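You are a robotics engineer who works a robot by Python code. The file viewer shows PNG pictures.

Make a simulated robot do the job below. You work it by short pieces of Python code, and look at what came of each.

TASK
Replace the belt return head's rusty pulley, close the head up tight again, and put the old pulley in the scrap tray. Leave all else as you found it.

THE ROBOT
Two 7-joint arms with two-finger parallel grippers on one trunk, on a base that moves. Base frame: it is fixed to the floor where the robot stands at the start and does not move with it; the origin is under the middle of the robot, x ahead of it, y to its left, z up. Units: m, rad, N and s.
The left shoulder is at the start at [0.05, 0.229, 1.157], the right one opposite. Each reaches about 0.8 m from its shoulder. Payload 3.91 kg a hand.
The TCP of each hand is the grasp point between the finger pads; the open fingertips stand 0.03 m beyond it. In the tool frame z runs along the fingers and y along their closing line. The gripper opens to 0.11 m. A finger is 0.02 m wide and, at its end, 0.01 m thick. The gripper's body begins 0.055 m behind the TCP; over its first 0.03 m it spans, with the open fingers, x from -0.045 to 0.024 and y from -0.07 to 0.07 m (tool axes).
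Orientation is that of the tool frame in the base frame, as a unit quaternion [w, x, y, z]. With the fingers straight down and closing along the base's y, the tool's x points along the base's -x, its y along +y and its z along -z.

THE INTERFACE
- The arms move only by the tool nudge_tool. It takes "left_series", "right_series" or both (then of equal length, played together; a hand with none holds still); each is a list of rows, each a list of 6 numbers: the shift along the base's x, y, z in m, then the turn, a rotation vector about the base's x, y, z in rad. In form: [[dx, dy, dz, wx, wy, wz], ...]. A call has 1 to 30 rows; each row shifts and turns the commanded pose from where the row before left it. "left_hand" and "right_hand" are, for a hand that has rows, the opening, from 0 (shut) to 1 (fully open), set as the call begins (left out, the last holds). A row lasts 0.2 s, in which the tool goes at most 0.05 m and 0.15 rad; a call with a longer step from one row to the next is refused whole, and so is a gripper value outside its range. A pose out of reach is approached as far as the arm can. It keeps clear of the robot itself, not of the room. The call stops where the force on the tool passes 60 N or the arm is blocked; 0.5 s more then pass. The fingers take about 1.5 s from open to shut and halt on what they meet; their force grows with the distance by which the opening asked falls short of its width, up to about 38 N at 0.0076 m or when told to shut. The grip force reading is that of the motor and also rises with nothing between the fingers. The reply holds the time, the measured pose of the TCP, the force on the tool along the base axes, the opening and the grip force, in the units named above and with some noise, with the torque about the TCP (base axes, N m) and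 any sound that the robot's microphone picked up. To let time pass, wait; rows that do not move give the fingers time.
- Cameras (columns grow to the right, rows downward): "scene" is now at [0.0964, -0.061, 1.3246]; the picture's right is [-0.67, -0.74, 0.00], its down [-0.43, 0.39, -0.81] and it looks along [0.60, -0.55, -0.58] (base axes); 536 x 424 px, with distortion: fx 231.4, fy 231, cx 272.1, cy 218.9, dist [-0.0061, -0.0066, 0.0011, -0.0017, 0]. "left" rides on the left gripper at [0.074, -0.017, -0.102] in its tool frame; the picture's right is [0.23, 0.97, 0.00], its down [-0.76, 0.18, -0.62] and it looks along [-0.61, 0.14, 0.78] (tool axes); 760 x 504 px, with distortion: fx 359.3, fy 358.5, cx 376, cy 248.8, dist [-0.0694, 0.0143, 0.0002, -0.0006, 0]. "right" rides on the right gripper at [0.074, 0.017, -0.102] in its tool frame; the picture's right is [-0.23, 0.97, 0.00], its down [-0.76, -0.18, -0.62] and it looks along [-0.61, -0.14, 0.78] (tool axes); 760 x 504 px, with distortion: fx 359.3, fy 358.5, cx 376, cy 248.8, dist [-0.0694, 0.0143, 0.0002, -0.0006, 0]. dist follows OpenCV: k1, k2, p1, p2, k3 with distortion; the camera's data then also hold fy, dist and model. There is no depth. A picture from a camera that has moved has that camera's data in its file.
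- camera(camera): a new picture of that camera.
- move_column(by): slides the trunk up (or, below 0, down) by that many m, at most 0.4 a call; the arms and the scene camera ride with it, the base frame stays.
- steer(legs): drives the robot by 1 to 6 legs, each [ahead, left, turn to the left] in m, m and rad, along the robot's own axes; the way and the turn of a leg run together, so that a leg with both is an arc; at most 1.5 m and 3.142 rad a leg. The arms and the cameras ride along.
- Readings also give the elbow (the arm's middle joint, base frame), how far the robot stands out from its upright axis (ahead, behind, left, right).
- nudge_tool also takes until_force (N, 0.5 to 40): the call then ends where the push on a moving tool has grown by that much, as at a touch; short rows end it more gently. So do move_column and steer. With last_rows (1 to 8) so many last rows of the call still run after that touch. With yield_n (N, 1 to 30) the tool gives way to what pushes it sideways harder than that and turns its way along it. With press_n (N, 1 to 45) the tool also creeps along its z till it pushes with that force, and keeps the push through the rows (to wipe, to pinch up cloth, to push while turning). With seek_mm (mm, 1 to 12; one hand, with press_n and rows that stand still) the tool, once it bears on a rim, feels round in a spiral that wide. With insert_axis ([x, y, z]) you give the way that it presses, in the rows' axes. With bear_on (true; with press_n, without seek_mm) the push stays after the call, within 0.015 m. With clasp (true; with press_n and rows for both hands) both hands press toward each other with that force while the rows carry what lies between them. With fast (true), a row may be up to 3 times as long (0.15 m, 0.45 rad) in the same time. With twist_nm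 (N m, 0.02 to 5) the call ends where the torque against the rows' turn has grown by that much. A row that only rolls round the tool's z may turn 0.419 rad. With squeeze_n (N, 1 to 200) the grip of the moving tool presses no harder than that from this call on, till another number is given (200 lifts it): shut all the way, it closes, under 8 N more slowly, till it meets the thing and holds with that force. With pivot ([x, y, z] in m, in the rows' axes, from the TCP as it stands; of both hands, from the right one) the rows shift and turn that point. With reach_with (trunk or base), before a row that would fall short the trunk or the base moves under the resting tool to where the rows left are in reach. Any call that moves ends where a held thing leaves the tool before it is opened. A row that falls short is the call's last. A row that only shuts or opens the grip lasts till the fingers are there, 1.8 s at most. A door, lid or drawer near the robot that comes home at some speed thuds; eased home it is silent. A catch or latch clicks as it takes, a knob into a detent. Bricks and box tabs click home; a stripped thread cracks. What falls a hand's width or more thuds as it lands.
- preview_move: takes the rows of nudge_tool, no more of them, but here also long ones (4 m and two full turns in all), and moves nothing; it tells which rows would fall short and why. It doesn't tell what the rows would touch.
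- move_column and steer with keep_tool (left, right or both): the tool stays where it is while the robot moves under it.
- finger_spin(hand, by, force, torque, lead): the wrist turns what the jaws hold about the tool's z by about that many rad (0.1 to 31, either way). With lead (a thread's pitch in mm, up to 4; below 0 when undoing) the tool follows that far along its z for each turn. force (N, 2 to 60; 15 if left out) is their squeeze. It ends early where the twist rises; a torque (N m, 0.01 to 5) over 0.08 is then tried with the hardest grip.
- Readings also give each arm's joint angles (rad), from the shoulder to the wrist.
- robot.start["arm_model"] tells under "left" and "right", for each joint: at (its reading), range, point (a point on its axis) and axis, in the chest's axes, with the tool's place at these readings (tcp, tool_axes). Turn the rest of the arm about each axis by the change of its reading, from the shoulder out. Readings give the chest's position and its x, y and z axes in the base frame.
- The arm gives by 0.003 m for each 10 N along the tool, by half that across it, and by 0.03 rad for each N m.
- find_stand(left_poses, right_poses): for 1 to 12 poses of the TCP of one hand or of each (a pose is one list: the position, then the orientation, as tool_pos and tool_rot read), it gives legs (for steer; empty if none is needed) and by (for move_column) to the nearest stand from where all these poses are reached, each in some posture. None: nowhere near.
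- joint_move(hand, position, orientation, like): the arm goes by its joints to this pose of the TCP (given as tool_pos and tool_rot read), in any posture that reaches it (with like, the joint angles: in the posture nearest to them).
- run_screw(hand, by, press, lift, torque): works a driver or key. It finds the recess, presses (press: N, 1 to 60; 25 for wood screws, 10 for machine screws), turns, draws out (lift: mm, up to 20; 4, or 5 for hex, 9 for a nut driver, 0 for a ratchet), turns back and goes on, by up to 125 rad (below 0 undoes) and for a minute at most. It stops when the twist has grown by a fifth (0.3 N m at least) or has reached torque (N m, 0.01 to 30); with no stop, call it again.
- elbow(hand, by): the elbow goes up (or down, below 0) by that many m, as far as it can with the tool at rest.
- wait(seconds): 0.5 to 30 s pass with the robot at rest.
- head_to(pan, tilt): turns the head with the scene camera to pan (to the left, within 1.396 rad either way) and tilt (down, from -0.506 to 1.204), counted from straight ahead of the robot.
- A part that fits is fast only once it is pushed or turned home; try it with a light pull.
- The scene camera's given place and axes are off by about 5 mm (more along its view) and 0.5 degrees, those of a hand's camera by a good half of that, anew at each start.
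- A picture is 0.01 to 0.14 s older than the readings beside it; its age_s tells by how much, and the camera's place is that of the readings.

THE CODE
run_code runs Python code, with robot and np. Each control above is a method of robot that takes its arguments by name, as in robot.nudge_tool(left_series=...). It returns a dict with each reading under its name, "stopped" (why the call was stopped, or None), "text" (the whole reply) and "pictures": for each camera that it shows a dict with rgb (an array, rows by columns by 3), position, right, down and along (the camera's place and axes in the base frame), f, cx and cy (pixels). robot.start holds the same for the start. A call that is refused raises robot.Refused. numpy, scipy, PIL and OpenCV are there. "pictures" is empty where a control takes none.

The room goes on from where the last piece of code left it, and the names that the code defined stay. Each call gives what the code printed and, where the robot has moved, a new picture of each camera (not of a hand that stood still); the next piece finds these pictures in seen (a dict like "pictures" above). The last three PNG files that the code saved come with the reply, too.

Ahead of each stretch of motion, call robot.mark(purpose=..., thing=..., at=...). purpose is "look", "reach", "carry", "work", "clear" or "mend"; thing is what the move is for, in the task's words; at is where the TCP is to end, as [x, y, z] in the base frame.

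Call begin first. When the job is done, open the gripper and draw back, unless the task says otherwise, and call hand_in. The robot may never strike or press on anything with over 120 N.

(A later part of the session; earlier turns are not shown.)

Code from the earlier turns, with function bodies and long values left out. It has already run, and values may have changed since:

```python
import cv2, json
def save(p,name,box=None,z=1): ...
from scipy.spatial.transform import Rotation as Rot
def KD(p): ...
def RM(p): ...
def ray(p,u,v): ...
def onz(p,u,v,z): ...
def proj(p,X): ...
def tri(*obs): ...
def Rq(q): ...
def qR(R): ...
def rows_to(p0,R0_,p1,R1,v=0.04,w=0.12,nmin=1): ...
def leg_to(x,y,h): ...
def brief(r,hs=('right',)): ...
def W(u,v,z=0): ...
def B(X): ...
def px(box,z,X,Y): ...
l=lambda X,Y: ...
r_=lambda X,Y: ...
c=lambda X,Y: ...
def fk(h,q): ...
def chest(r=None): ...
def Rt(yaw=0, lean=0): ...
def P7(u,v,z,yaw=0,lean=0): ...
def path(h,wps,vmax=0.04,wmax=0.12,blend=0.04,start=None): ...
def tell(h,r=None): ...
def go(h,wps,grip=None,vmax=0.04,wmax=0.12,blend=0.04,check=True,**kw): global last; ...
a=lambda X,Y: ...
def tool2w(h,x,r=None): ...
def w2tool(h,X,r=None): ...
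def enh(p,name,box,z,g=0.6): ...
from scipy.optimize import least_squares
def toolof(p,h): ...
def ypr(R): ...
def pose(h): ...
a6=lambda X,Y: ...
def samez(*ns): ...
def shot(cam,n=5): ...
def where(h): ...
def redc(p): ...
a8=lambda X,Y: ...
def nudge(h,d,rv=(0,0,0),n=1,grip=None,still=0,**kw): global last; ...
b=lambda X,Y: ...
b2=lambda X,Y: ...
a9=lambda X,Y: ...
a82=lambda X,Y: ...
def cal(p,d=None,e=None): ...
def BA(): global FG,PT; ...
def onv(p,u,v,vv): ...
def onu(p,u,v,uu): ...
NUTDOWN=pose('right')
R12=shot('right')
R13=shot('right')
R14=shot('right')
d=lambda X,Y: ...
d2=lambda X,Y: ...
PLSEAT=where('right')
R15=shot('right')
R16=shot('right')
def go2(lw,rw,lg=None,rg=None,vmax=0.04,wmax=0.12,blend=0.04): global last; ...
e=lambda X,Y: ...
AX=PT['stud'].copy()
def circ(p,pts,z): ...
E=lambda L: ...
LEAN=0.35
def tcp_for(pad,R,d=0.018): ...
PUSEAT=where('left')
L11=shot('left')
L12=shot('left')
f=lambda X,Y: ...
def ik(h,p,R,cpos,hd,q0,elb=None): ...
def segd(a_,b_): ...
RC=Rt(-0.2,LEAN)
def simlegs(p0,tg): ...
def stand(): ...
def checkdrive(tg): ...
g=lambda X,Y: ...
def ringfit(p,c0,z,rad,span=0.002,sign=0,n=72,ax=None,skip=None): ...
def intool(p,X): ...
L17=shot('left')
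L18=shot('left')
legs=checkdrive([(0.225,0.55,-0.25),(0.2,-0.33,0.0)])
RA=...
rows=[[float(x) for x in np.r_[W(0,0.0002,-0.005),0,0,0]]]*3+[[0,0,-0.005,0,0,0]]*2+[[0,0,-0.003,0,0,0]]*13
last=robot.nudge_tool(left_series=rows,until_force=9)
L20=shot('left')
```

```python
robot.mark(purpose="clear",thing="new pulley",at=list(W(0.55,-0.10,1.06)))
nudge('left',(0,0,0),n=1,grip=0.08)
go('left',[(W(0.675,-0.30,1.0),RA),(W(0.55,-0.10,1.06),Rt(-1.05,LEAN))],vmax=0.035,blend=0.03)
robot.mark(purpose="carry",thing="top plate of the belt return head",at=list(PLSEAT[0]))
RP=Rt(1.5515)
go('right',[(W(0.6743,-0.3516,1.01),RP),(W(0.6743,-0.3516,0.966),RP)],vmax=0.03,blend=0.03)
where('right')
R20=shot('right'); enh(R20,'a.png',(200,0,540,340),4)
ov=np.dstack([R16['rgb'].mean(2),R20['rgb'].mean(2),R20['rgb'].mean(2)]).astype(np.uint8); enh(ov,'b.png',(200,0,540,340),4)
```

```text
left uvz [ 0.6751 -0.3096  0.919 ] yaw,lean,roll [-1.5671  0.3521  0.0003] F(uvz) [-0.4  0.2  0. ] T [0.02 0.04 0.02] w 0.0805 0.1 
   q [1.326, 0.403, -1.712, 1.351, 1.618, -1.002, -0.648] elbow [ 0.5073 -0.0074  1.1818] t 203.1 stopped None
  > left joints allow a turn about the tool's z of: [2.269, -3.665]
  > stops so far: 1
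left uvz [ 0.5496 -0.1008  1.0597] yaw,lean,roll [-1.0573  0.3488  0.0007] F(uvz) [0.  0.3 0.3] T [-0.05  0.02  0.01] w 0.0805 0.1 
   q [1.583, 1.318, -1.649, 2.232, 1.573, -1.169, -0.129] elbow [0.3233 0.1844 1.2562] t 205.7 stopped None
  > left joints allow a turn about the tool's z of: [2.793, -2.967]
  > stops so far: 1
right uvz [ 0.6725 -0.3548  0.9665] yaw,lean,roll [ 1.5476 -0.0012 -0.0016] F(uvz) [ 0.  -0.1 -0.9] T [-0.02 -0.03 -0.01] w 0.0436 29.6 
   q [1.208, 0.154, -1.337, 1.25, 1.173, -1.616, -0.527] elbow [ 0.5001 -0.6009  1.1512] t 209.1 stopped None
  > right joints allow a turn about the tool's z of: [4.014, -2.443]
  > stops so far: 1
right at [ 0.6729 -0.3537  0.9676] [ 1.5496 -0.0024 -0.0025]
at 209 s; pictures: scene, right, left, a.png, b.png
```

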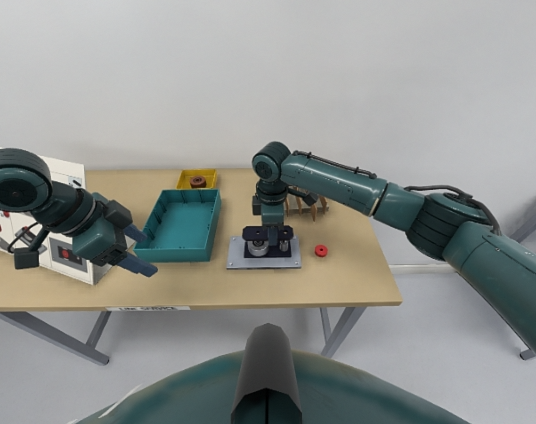

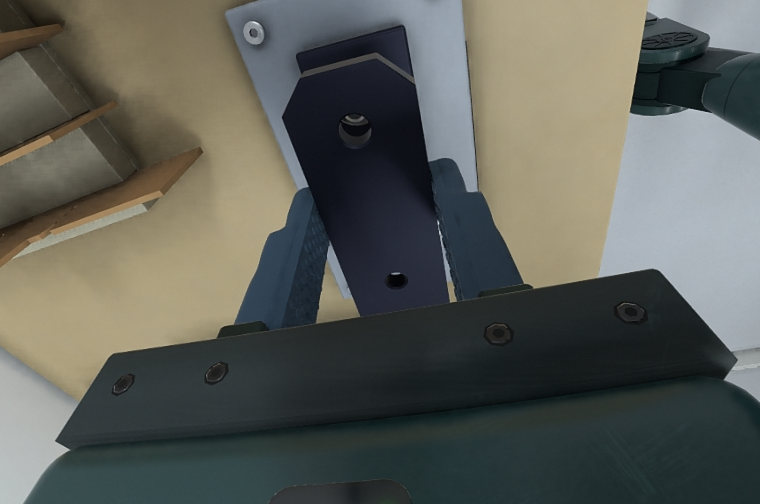

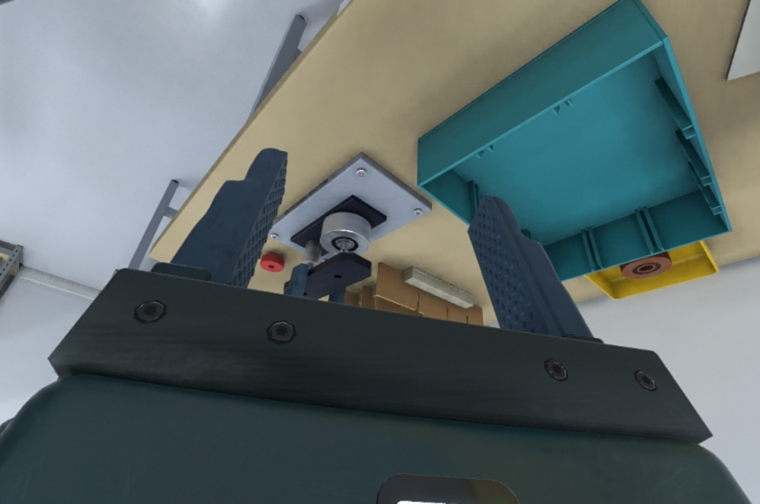

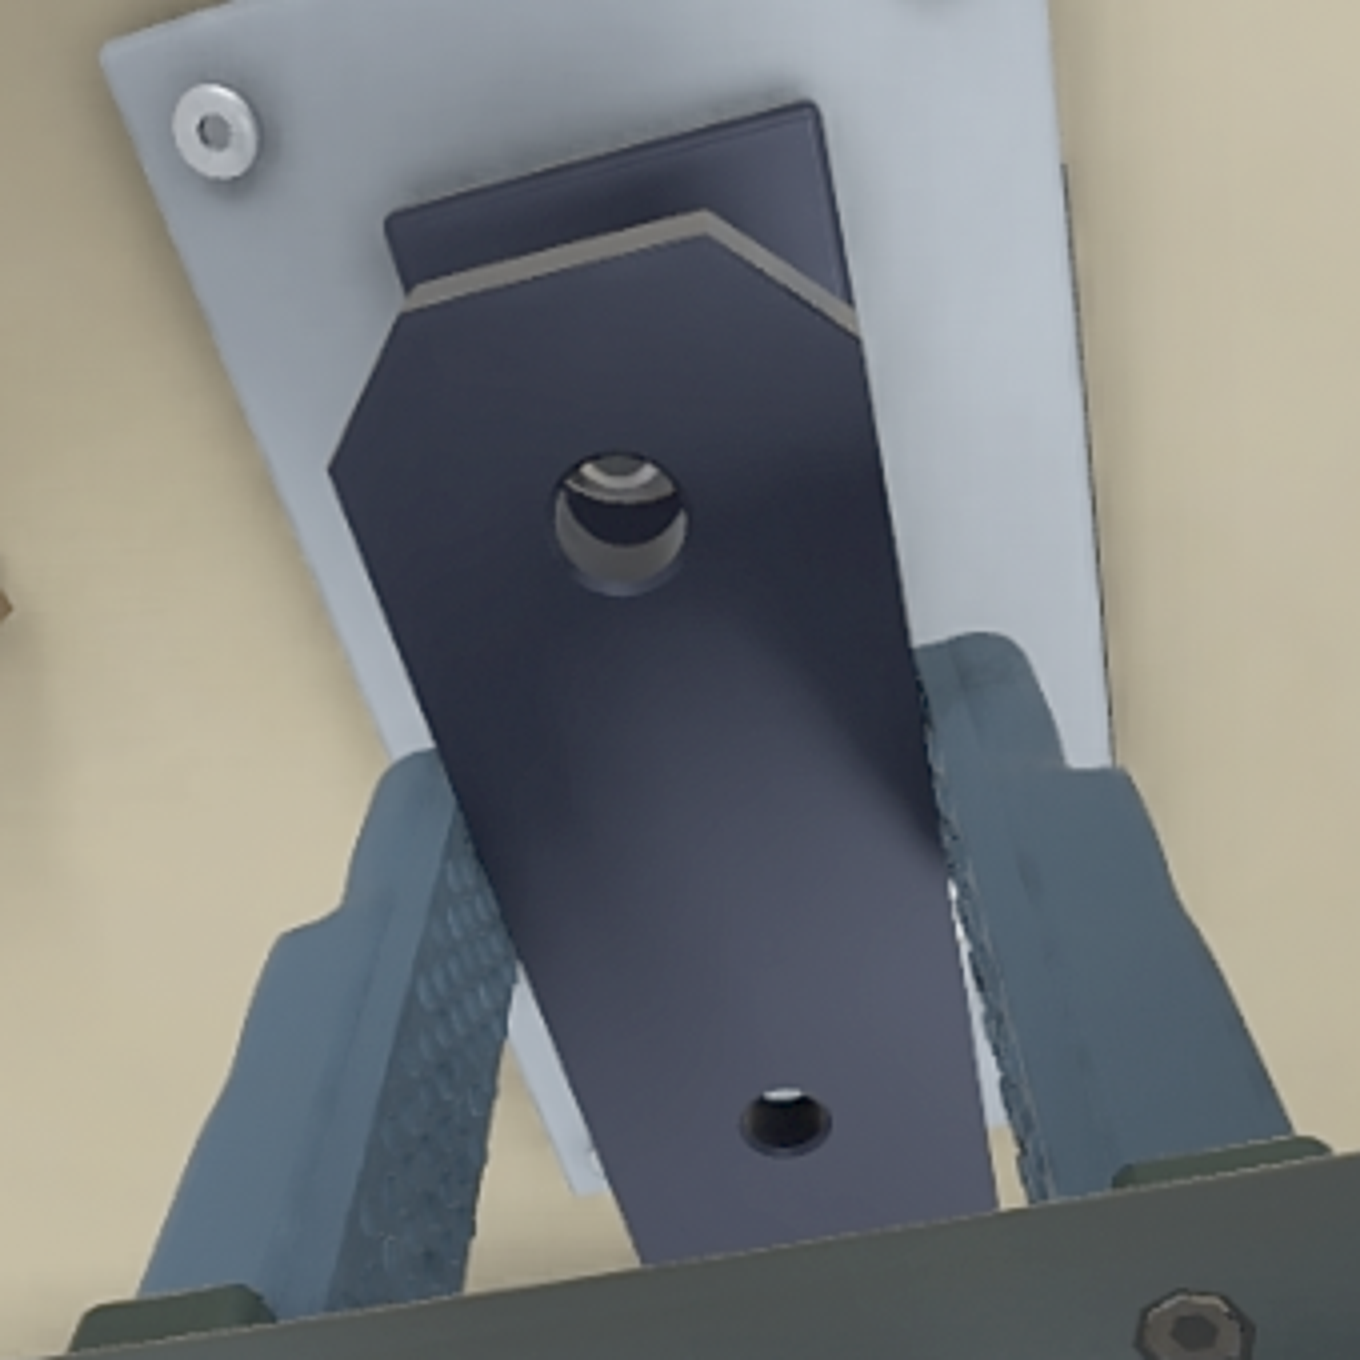

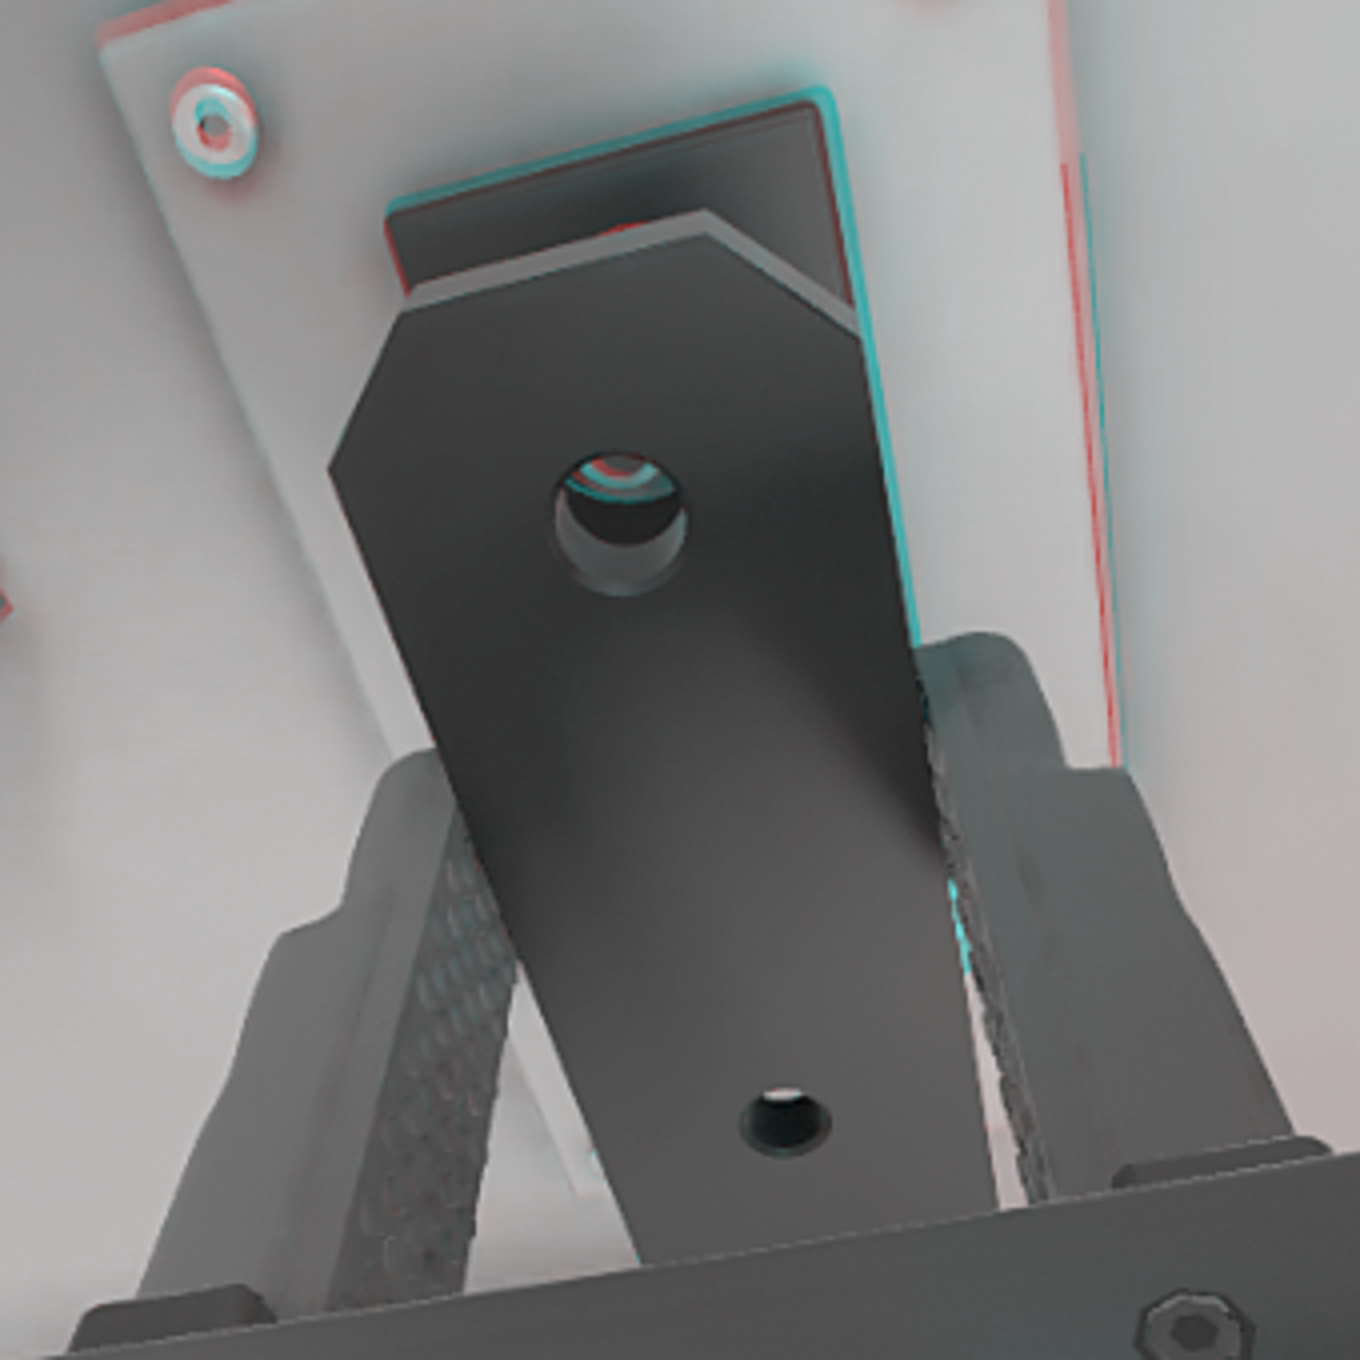

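```python
F15=[(136,152),(340,257),(856,120),(5,48)];F16=[(210,116),(387,207),(831,89),(97,31)];F20=[(214,131),(385,219),(817,103),(101,49)]
ZS=[0.8765,0.879,0.879,0.8722]
def camsolve(p,F,X):
    cp=cal(p); t,R=toolof(p,p['cam'])
    def f(x):
        q=dict(cp); dR=Rot.from_rotvec(x[3:]); q['position']=t+x[:3]+dR.apply(cp['position']-t)
        q['right'],q['down'],q['along']=dR.apply(RM(cp).T)
        return np.r_[(proj(q,X)-F).ravel()/0.4,x[3:]/0.002]
    o=least_squares(f,np.zeros(6),x_scale=1e-3)
    return t+o.x[:3],Rot.from_rotvec(o.x[3:])*R,np.abs(o.fun).max()
P4=lambda F:np.array([px((200,0),4,*q) for q in F])
XF=np.array([onz(cal(R15),*uv,z) for uv,z in zip(P4(F15),ZS)])
for p,F in((R15,F15),(R16,F16),(R20,F20)):
    t,R,er=camsolve(p,P4(F),XF); print(B(t),ypr(R),er,'holes',B(t+R.apply([-0.0366,0,0.025])),B(t+R.apply([0.0335,0,0.025])))
```

```text
[ 0.6748 -0.3513  0.9358] [ 1.5522  0.0016 -0.0006] 0.02377069441863083 holes [ 0.6755 -0.3147  0.9109] [ 0.6742 -0.3848  0.9108]
[ 0.6743 -0.3513  0.9638] [ 1.5497  0.0012 -0.0028] 1.9441442546137466 holes [ 0.6752 -0.3147  0.9388] [ 0.6737 -0.3848  0.9387]
[ 0.6728 -0.3526  0.9676] [ 1.548  -0.0024 -0.002 ] 2.2327614967475995 holes [ 0.6737 -0.316   0.9425] [ 0.6721 -0.3861  0.9427]
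at 209 s; pictures: none, as the robot has not moved
```

```python
nudge('right',(0.0018,0.0013,-0.006),rv=(0.003,0,0.003),n=2,still=1); where('right')
def track(pa,Fa,pb):
    ga=cv2.cvtColor(pa['rgb'],cv2.COLOR_RGB2GRAY);gb=cv2.cvtColor(pb['rgb'],cv2.COLOR_RGB2GRAY)
    q,st_,_=cv2.calcOpticalFlowPyrLK(ga,gb,np.float32(Fa).reshape(-1,1,2),None,winSize=(13,13),maxLevel=1); return q.reshape(-1,2)
R21=shot('right'); F21=track(R16,P4(F16),R21); print(F21-P4(F16))
t,R,er=camsolve(R21,F21,XF); print(B(t),ypr(R),er,'holes',B(t+R.apply([-0.0366,0,0.025])),B(t+R.apply([0.0335,0,0.025])))
```

```text
right uvz [ 0.674  -0.3519  0.9621] yaw,lean,roll [ 1.5576  0.006  -0.0019] F(uvz) [ 0.1  0.  -0.8] T [ 0.01  0.   -0.01] w 0.0436 29.7 
   q [1.201, 0.145, -1.339, 1.23, 1.168, -1.6, -0.546] elbow [ 0.5013 -0.5963  1.1487] t 209.8 stopped None
  > right joints allow a turn about the tool's z of: [4.014, -2.443]
  > stops so far: 1
right at [ 0.6741 -0.352   0.9619] [ 1.5579  0.0042 -0.0023]
[[ -0.6071  -2.3124]
 [  0.026   -1.6825]
 [  1.7396  -1.2655]
 [ -2.1636 -19.6004]]
[ 0.6744 -0.3498  0.9593] [ 1.5771  0.0068 -0.0042] 23.72485603859147 holes [ 0.6743 -0.313   0.9346] [ 0.6747 -0.3831  0.9341]
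at 210 s; pictures: scene, right
```

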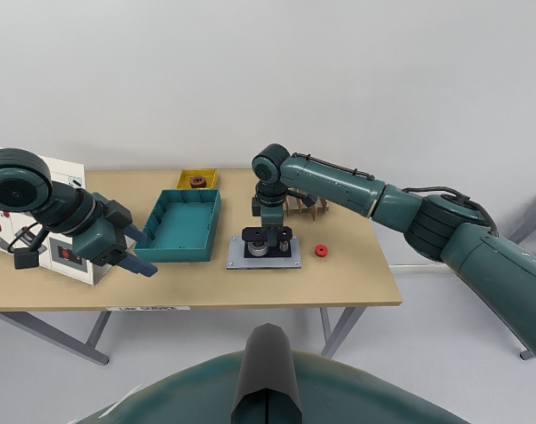

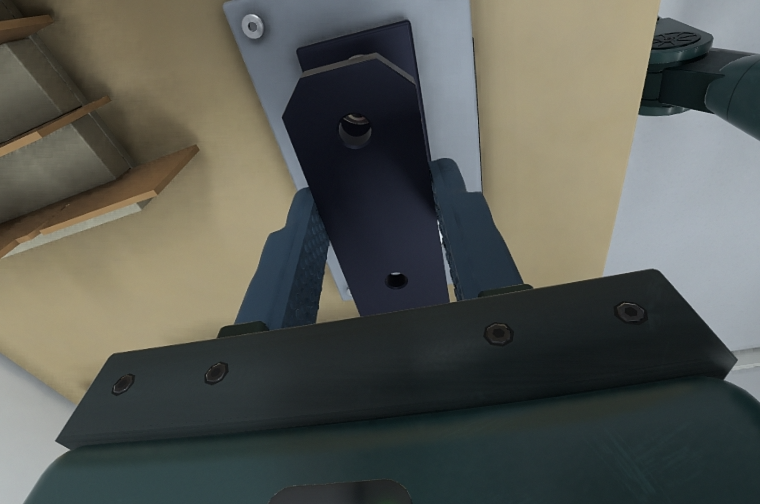

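```python
t,R,er=camsolve(R21,F21[:3],XF[:3]); h1,h2=B(t+R.apply([-0.0366,0,0.025])),B(t+R.apply([0.0335,0,0.025])); print(B(t),ypr(R),er,h1,h2)
e1=h1[:2]-[0.6755,-0.3147];e2=h2[:2]-[0.6742,-0.3848];print(e1,e2)
if max(np.linalg.norm(e1),np.linalg.norm(e2))<0.0013:
    cor=-(e1+e2)/2*0.6
    rows=[[float(x) for x in np.r_[W(cor[0],cor[1],-0.001),0,0,-0.002]]]+[[0,0,-0.002,0,0,0]]*15
    last=robot.nudge_tool(right_series=rows,until_force=9); tell('right'); where('right')
    R22=shot('right'); enh(R22,'a.png',(200,0,540,340),4)
    ov=np.dstack([R15['rgb'].mean(2),R22['rgb'].mean(2),R22['rgb'].mean(2)]).astype(np.uint8); enh(ov,'b.png',(200,0,540,340),3)
```

```text
[ 0.6747 -0.3508  0.9619] [ 1.5584  0.0043 -0.0023] 0.6512129289821189 [ 0.6752 -0.3141  0.9371] [ 0.6744 -0.3842  0.9368]
[-0.0003  0.0006] [0.0002 0.0006]
right uvz [ 0.6734 -0.3526  0.9352] yaw,lean,roll [ 1.5576  0.0032 -0.0023] F(uvz) [-0.6 -1.3 -0.2] T [-0.08  0.04 -0.06] w 0.0436 30.4 
   q [1.162, 0.136, -1.356, 1.192, 1.138, -1.555, -0.565] elbow [ 0.4959 -0.5941  1.1412] t 213.7 stopped stopped in row 16 (right hand): the force on the tool changed by as much as was asked; the commanded pose now lies on the row's line, as far along as the tool got
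  > right joints allow a turn about the tool's z of: [4.189, -2.443]
  > stops so far: 1
  > stopped in row 16 (right hand): the force on the tool changed by as much as was asked; the commanded pose now lies on the row's line, as far along as the tool got
right at [ 0.6739 -0.3506  0.936 ] [ 1.5583  0.0033 -0.0015]
at 214 s; pictures: scene, right, a.png, b.png
```

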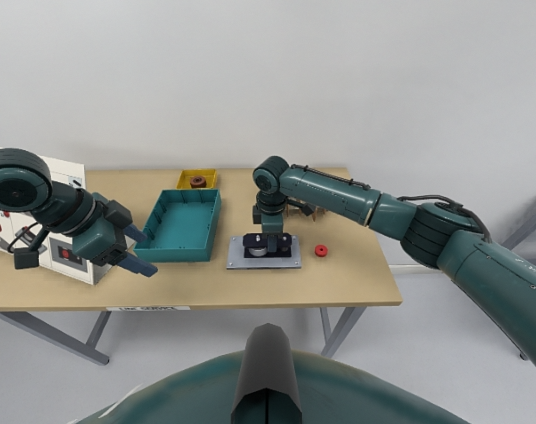

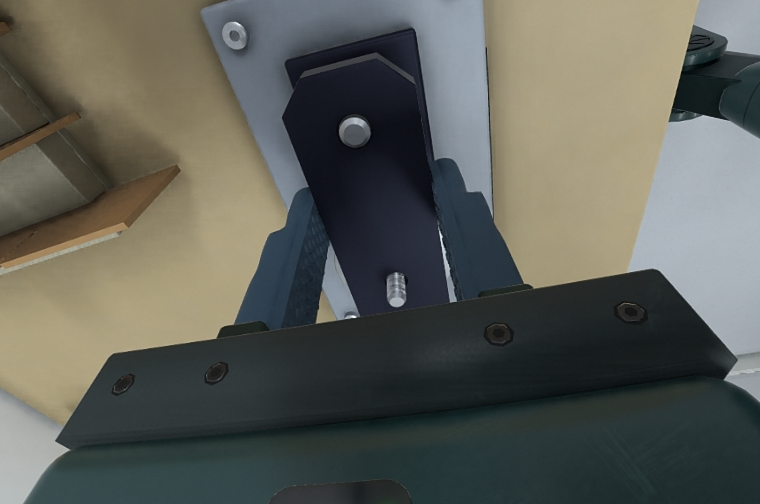

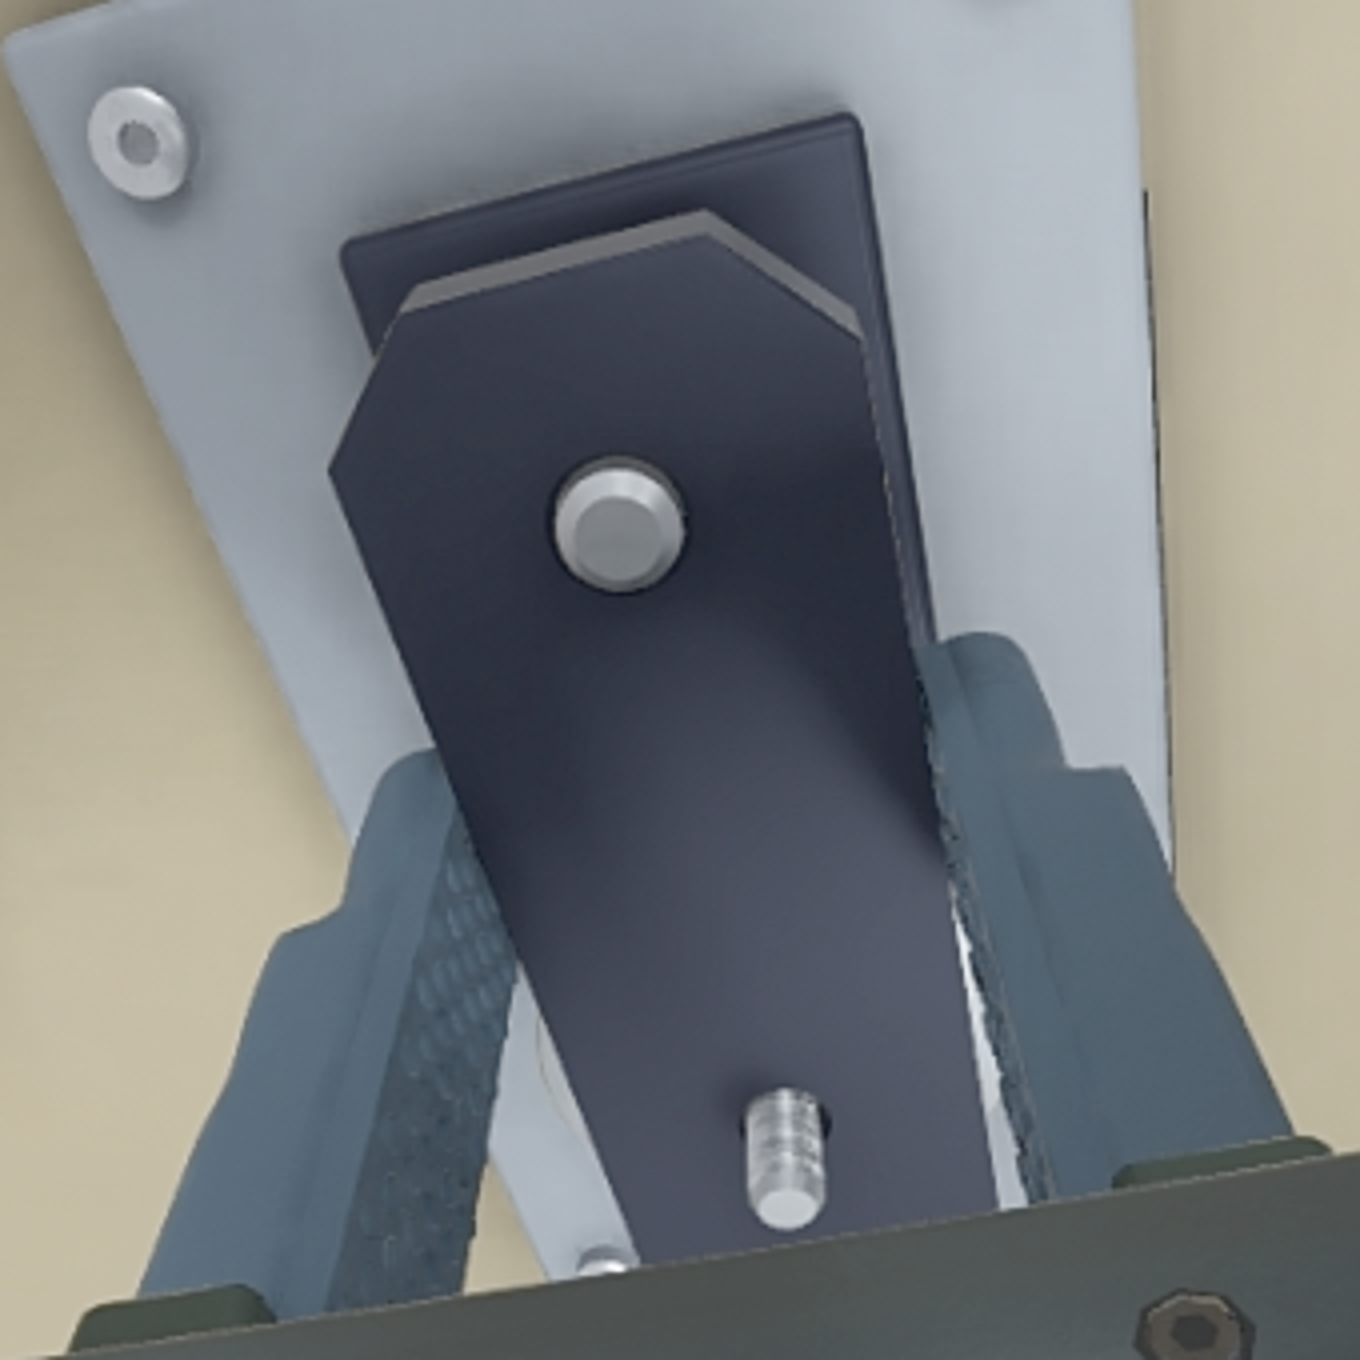

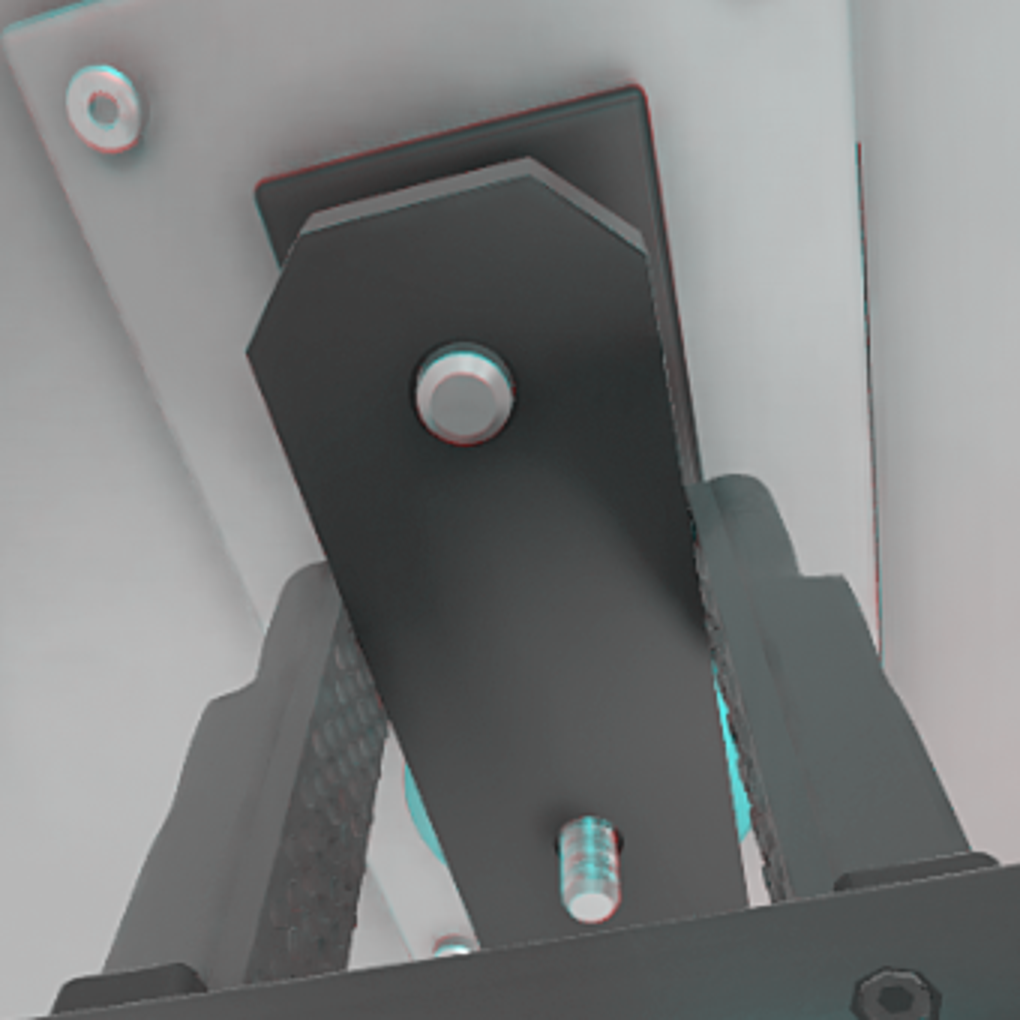

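```python
robot.mark(purpose="clear",thing="top plate of the belt return head",at=list(W(0.674,-0.352,0.985)))
nudge('right',(0,0,0),n=1,grip=0.06)
robot.mark(purpose="reach",thing="red thumb nut",at=list(NUTDOWN[0]))
RN=Rt(1.572)
go('right',[(W(0.674,-0.352,0.985),RP),(W(0.6652,-0.4897,0.98),RN),(W(0.6652,-0.4897,0.918),RN)],vmax=0.03,blend=0.02)
where('right')
R23=shot('right'); enh(R23,'a.png',(250,70,510,260),5)
def nutfit(p,c0,z): 
    q=dict(p); im=p['rgb'].astype(float); q['rgb']=np.repeat(im[...,:1],3,2)
    return ringfit(q,c0,z,0.0042,span=0.0015,sign=1)
for p in(R13,R23):
    for z in(0.876,0.878):
        c_,dm,er=nutfit(p,W(0.6652,-0.4897),z); print(B(c_),dm,er,intool(p,c_))
```

```text
right uvz [ 0.6759 -0.3518  0.9359] yaw,lean,roll [ 1.5576  0.0032 -0.0023] F(uvz) [ 0.1 -0.9  0.5] T [-0.05  0.02  0.01] w 0.0598 0.0 
   q [1.164, 0.129, -1.356, 1.183, 1.138, -1.555, -0.569] elbow [ 0.495  -0.5937  1.1351] t 214.3 stopped None
  > right joints allow a turn about the tool's z of: [4.189, -2.443]
  > stops so far: 1
right uvz [ 0.6644 -0.4909  0.9148] yaw,lean,roll [ 1.5676 -0.0037  0.0052] F(uvz) [0.2 0.5 0.2] T [-0.02 -0.01  0.02] w 0.0598 0.0 
   q [1.084, 0.51, -1.321, 1.438, 1.154, -1.52, -0.703] elbow [ 0.4568 -0.7035  1.1296] t 216.7 stopped None
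  > right joints allow a turn about the tool's z of: [4.712, -2.269]
  > stops so far: 1
right at [ 0.6638 -0.4913  0.9156] [ 1.5668 -0.0047  0.0048]
[ 0.6656 -0.4871  0.876 ] 0.00905321554250779 0.06680238881361404 [-0.0027 -0.0005  0.0185]
[ 0.6653 -0.4884  0.878 ] 0.008903622532027995 0.07153431506254751 [-0.0014 -0.0002  0.0164]
[ 0.6656 -0.4876  0.876 ] 0.009190737564417075 0.07412638299319259 [-0.0038 -0.002   0.0395]
[ 0.6653 -0.4887  0.878 ] 0.009058975818393215 0.07532082910632204 [-0.0028 -0.0017  0.0375]
at 217 s; pictures: scene, right, a.png
```

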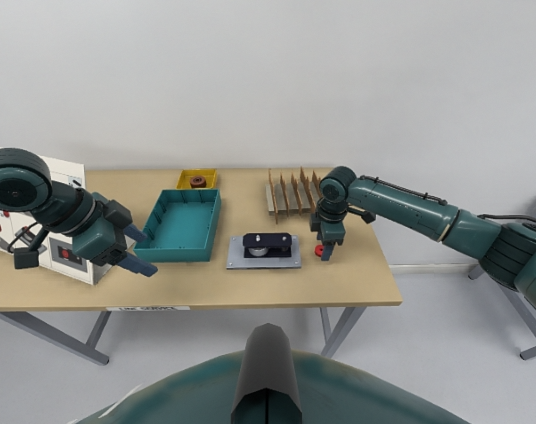

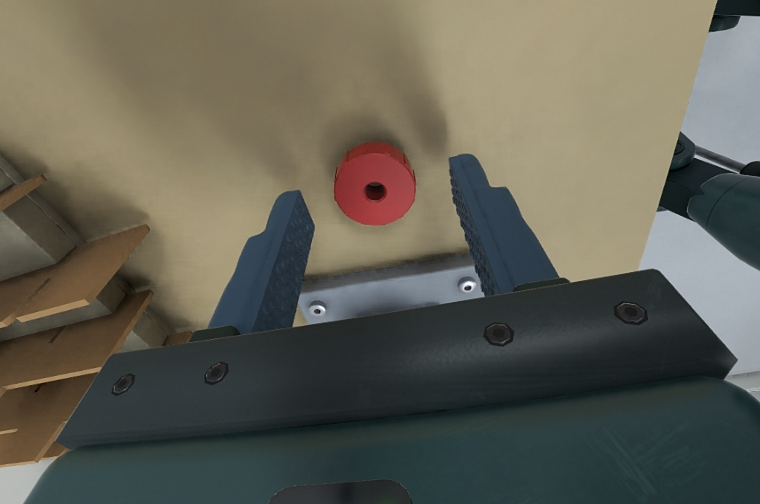

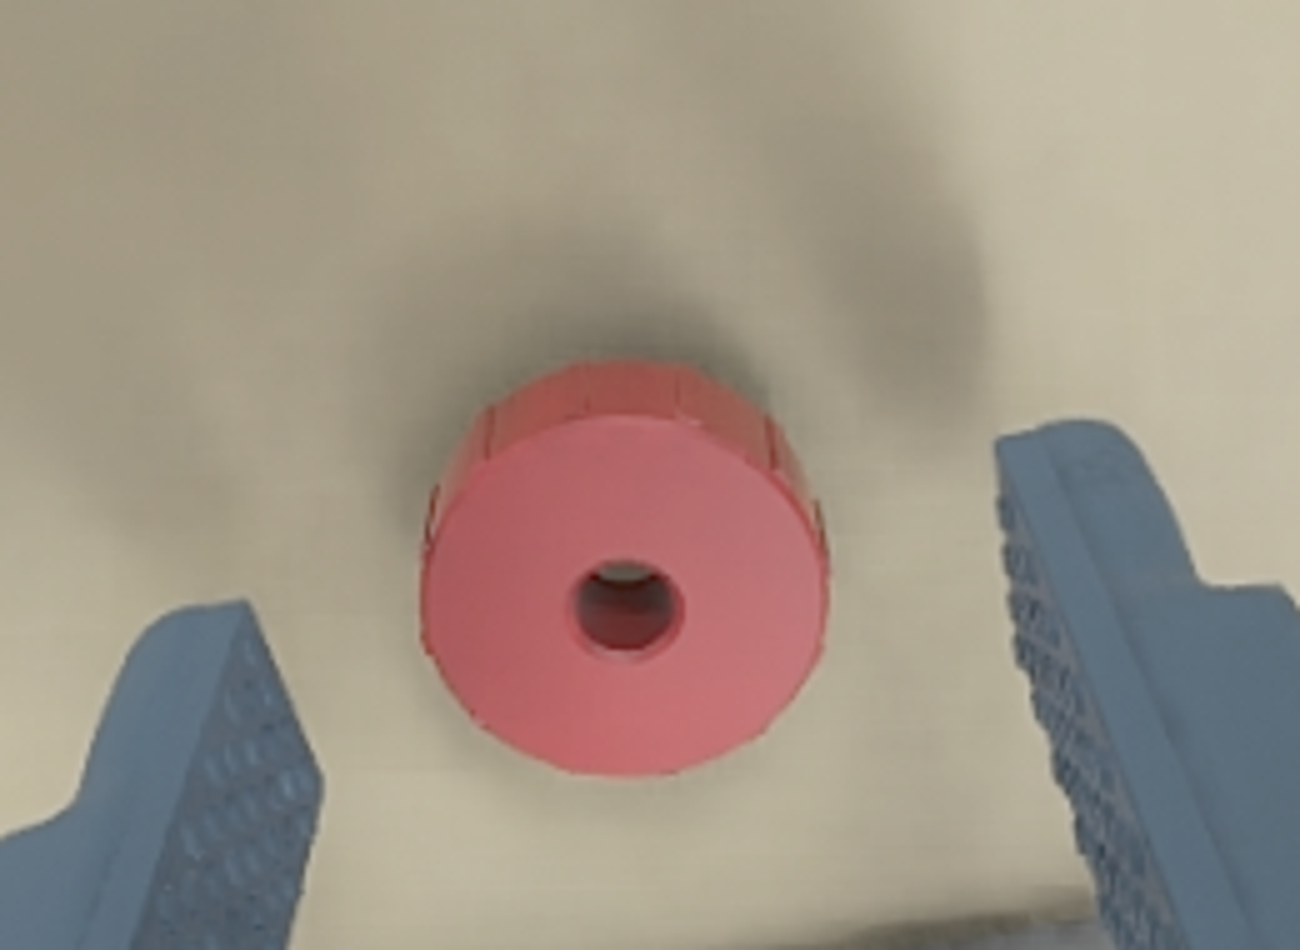

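```python
go('right',[(W(0.665,-0.4899,0.8955),Rt(1.570,-0.001))],grip=0.05,vmax=0.012)
where('right')
nudge('right',(0,0,0),n=1,grip=0.0,squeeze_n=25)
NG=where('right')
R24=shot('right')
for p in(R12,R24):
    c_,dm,er=nutfit(p,W(0.6652,-0.4897),0.8803); print(B(c_),dm,er,intool(p,c_))
ov=np.dstack([R12['rgb'][...,1],R24['rgb'][...,1],R24['rgb'][...,1]]).astype(np.uint8); enh(ov,'b.png',(250,70,510,260),4)
```

```text
right uvz [ 0.6647 -0.4901  0.8957] yaw,lean,roll [1.5692 0.0028 0.0004] F(uvz) [ 0.1  0.3 -0.3] T [-0.04 -0.   -0.01] w 0.0503 0.1 
   q [1.056, 0.497, -1.33, 1.405, 1.133, -1.475, -0.723] elbow [ 0.455  -0.7027  1.1226] t 217.8 stopped None
  > right joints allow a turn about the tool's z of: [4.712, -2.269]
  > stops so far: 1
right at [ 0.665  -0.488   0.8949] [ 1.5718  0.0039 -0.0017]
right uvz [ 0.6647 -0.4902  0.8957] yaw,lean,roll [1.5692 0.0028 0.0004] F(uvz) [-0.2 -0.2 -0.8] T [-0.04  0.03 -0.02] w 0.0341 22.5 
   q [1.056, 0.497, -1.33, 1.405, 1.133, -1.475, -0.723] elbow [ 0.455  -0.7027  1.1226] t 219.2 stopped None
  > right joints allow a turn about the tool's z of: [4.712, -2.269]
  > stops so far: 1
right at [ 0.6651 -0.4882  0.8949] [ 1.5716  0.0043 -0.0019]
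[ 0.6652 -0.4897  0.8803] 0.008840063503096615 0.09333428759148582 [0.     0.     0.0142]
[ 0.6648 -0.4895  0.8803] 0.008758505759517879 0.06611985838366873 [0.0014 0.0003 0.0145]
at 219 s; pictures: scene, right, b.png
```

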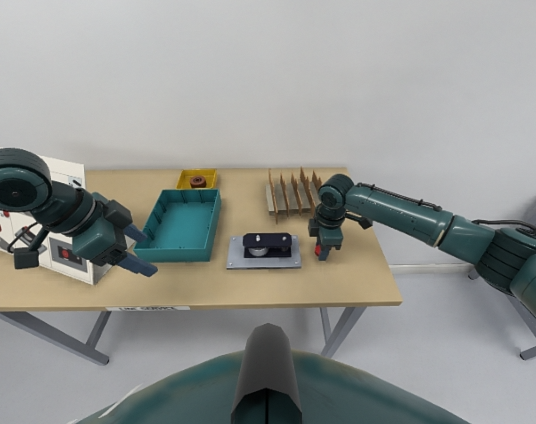

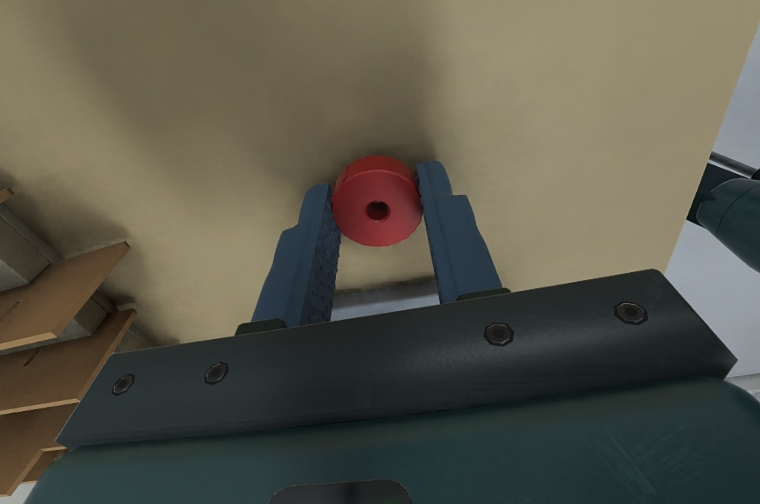

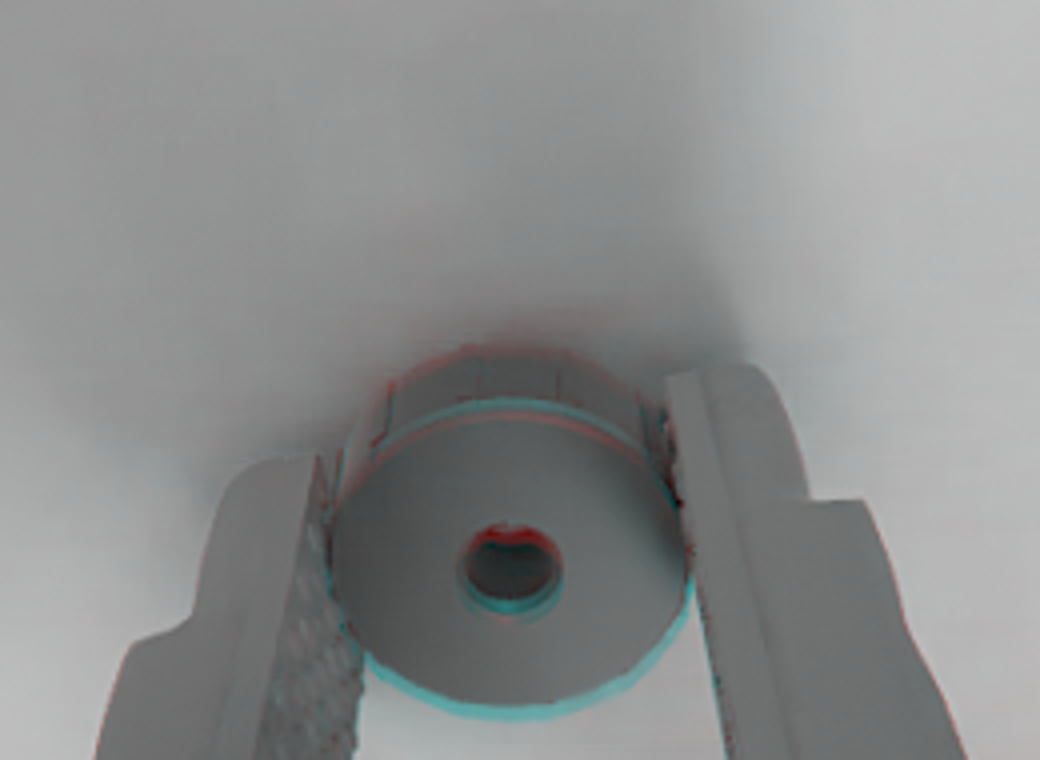

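```python
NT=np.array([0.0014,0.0003,0.034])
robot.mark(purpose="carry",thing="red thumb nut",at=list(W(0.6757,-0.3133,0.961)))
RN=Rt(1.572,0.002)
go('right',[(W(0.667,-0.48,1.0),RN),(W(0.6757,-0.3133,1.0),RN),(W(0.6757,-0.3133,0.974),RN)],vmax=0.028,blend=0.02)
where('right')
R25=shot('right'); enh(R25,'a.png',(260,0,500,280),5)
for n in('pin','plFL','plNL','plNL2','plFL2','sFL'): print(n,(proj(cal(R25),PT[n])+0.5-[260,0])*5)
t,R=toolof(R25,'right'); c_,dm,er=nutfit(R25,t+R.apply([0.0014,0.0003,0.0145]),t[2]-0.0145); print(B(c_),dm,er,intool(R25,c_))
```

```text
right uvz [ 0.6769 -0.3151  0.9746] yaw,lean,roll [ 1.5692  0.0032 -0.0024] F(uvz) [-0.5 -0.3 -0.5] T [-0.01  0.01  0.01] w 0.0341 22.3 
   q [1.225, 0.03, -1.323, 1.131, 1.161, -1.621, -0.55] elbow [ 0.5049 -0.5613  1.1558] t 222.2 stopped None
  > right joints allow a turn about the tool's z of: [4.014, -2.443]
  > stops so far: 1
right at [ 0.6768 -0.3132  0.976 ] [ 1.571   0.0045 -0.0017]
pin [397.9584 -55.4368]
plFL [ 453.4162 1108.5068]
plNL [ 868.3437 1036.0116]
plNL2 [ 786.9767 1129.2859]
plFL2 [ 566.9924 1168.1395]
sFL [ 401.4561 1202.9512]
[ 0.6765 -0.3145  0.9615] 0.00868900330561928 0.07175610140339443 [0.0014 0.0003 0.0145]
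at 222 s; pictures: scene, right, a.png
```

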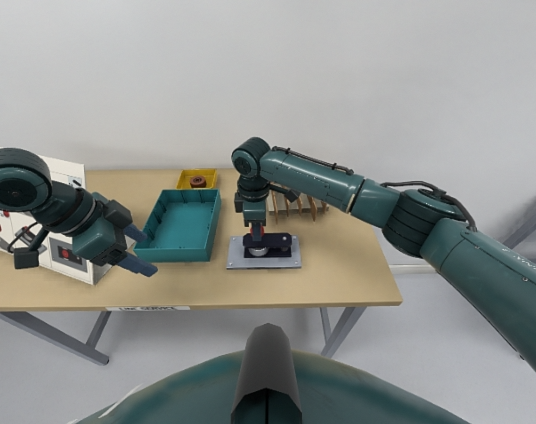

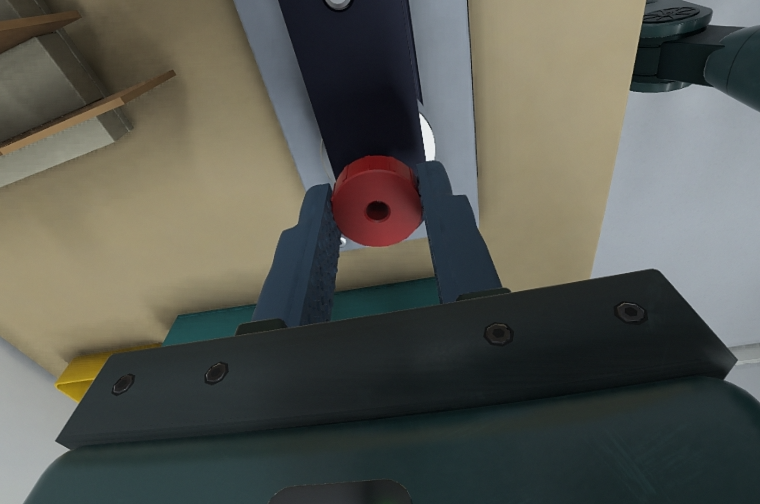

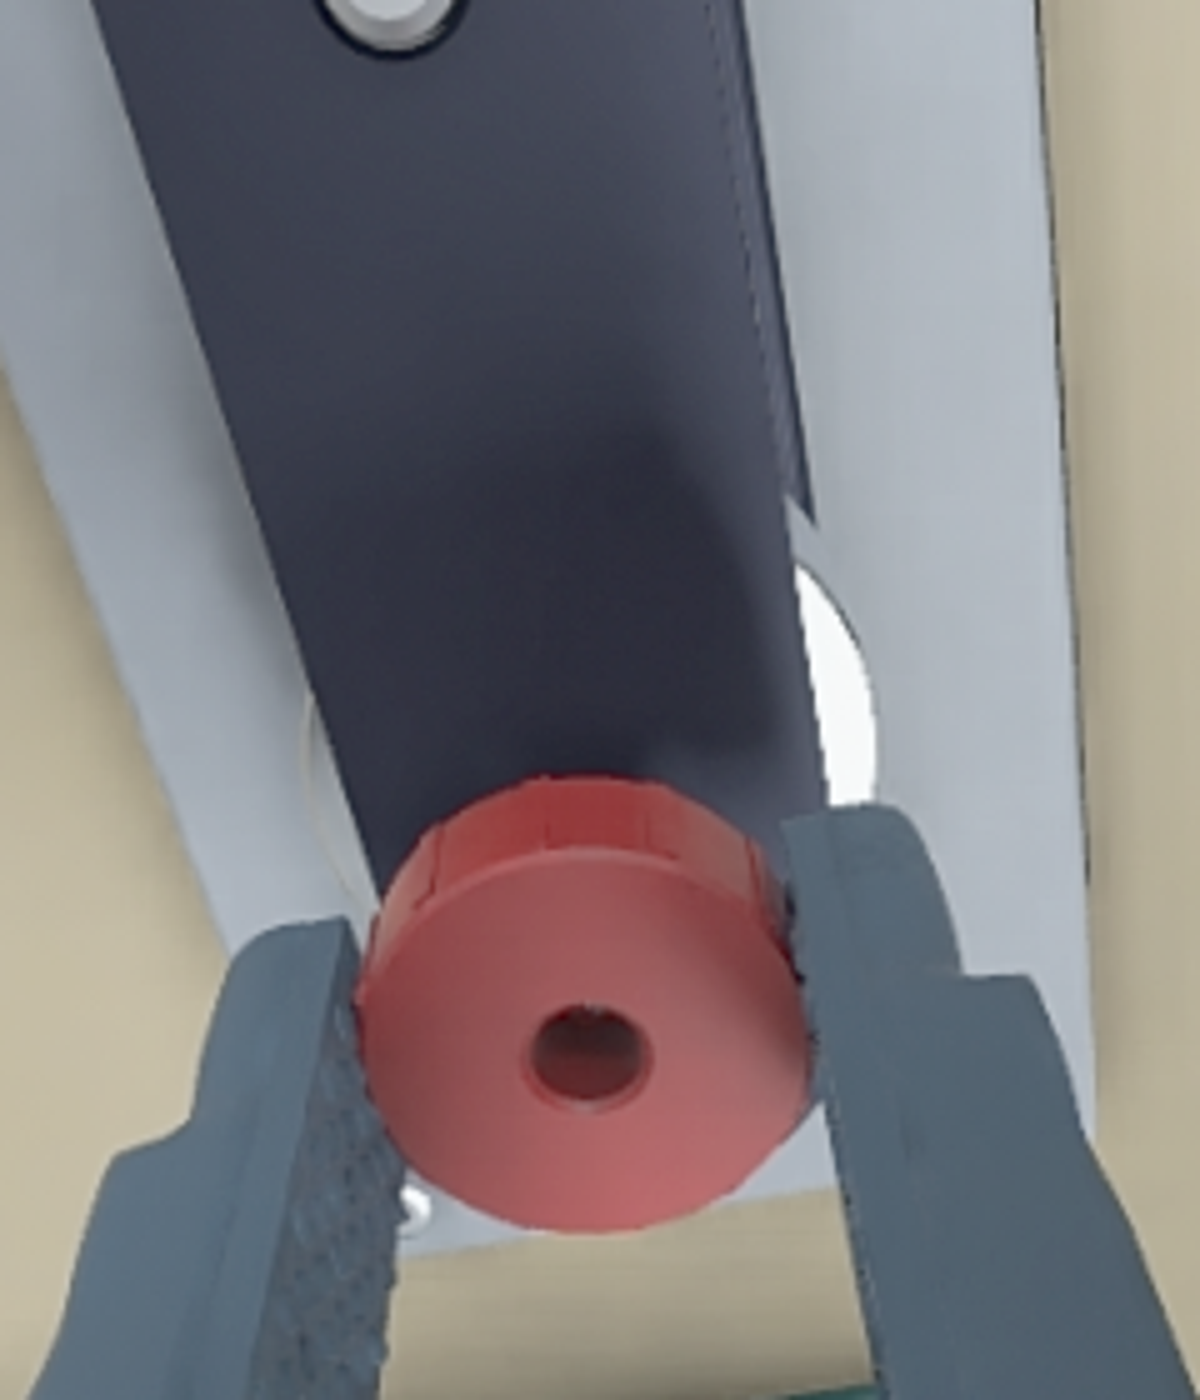

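```python
h_=lambda X,Y:px((260,0),5,X,Y); cR=cal(R25)
print(circ(cR,[h_(316,0),h_(340,38),h_(393,59),h_(446,39),h_(469,0)],0.9209))
print(circ(cal(R14),[d(*q)[1:] for q in((495,457),(665,457),(580,369),(580,545))],0.9209))
print(B(onz(cR,*h_(393,59),0.9209)),B(onz(cal(R14),*d(584,545)[1:],0.9209)))
print(circ(cR,[h_(298,760),h_(310,685),h_(345,885),h_(800,557),h_(860,640),h_(880,740),h_(876,800)],0.909))
print(B(onz(cR,*h_(90,0),0.9209)),B(onz(cR,*h_(365,855),0.9209)),B(onz(cR,*h_(828,800),0.9209)),B(onz(cR,*h_(707,0),0.9209)))
print('nut bottom',B(t+R.apply(NT)),'stud',B(AX))
```

```text
(array([ 0.675 , -0.3837,  0.9209]), np.float64(0.012000886462020945))
(array([ 0.6739, -0.3847,  0.9209]), np.float64(0.012366448196320922))
[ 0.6766 -0.3779  0.9209] [ 0.6753 -0.3786  0.9209]
(array([ 0.6762, -0.3142,  0.909 ]), np.float64(0.05733129131992882))
[ 0.697  -0.3869  0.9209] [ 0.6979 -0.3158  0.9209] [ 0.6542 -0.3114  0.9209] [ 0.6532 -0.3764  0.9209]
nut bottom [ 0.6766 -0.3144  0.942 ] stud [ 0.6754 -0.3147  0.9339]
at 222 s; pictures: none, as the robot has not moved
```

```python
rows=[[float(x) for x in np.r_[W(-0.0003,0.0002,-0.003),0,0,0]]]+[[0,0,-0.002,0,0,0]]*8
last=robot.nudge_tool(right_series=rows,until_force=5); tell('right'); where('right')
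R26=shot('right'); enh(R26,'a.png',(260,0,500,280),4)
L21=shot('left'); enh(np.ascontiguousarray(L21['rgb'][::-1,::-1]),'b.png',(350,190,490,310),8)
```

```text
right uvz [ 0.6762 -0.3155  0.9614] yaw,lean,roll [1.5692 0.0028 0.0004] F(uvz) [-0.2 -0.2  1.2] T [-0.    0.01  0.02] w 0.0341 22.1 
   q [1.204, 0.028, -1.332, 1.117, 1.145, -1.6, -0.557] elbow [ 0.5024 -0.5614  1.1499] t 224.6 stopped stopped in row 9 (right hand): the force on the tool changed by as much as was asked; the commanded pose now lies on the row's line, as far along as the tool got
  > right joints allow a turn about the tool's z of: [4.014, -2.443]
  > stops so far: 1
  > stopped in row 9 (right hand): the force on the tool changed by as much as was asked; the commanded pose now lies on the row's line, as far along as the tool got
right at [ 0.6751 -0.3154  0.9613] [ 1.5707  0.0031 -0.0016]
at 225 s; pictures: scene, right, a.png, b.png
```

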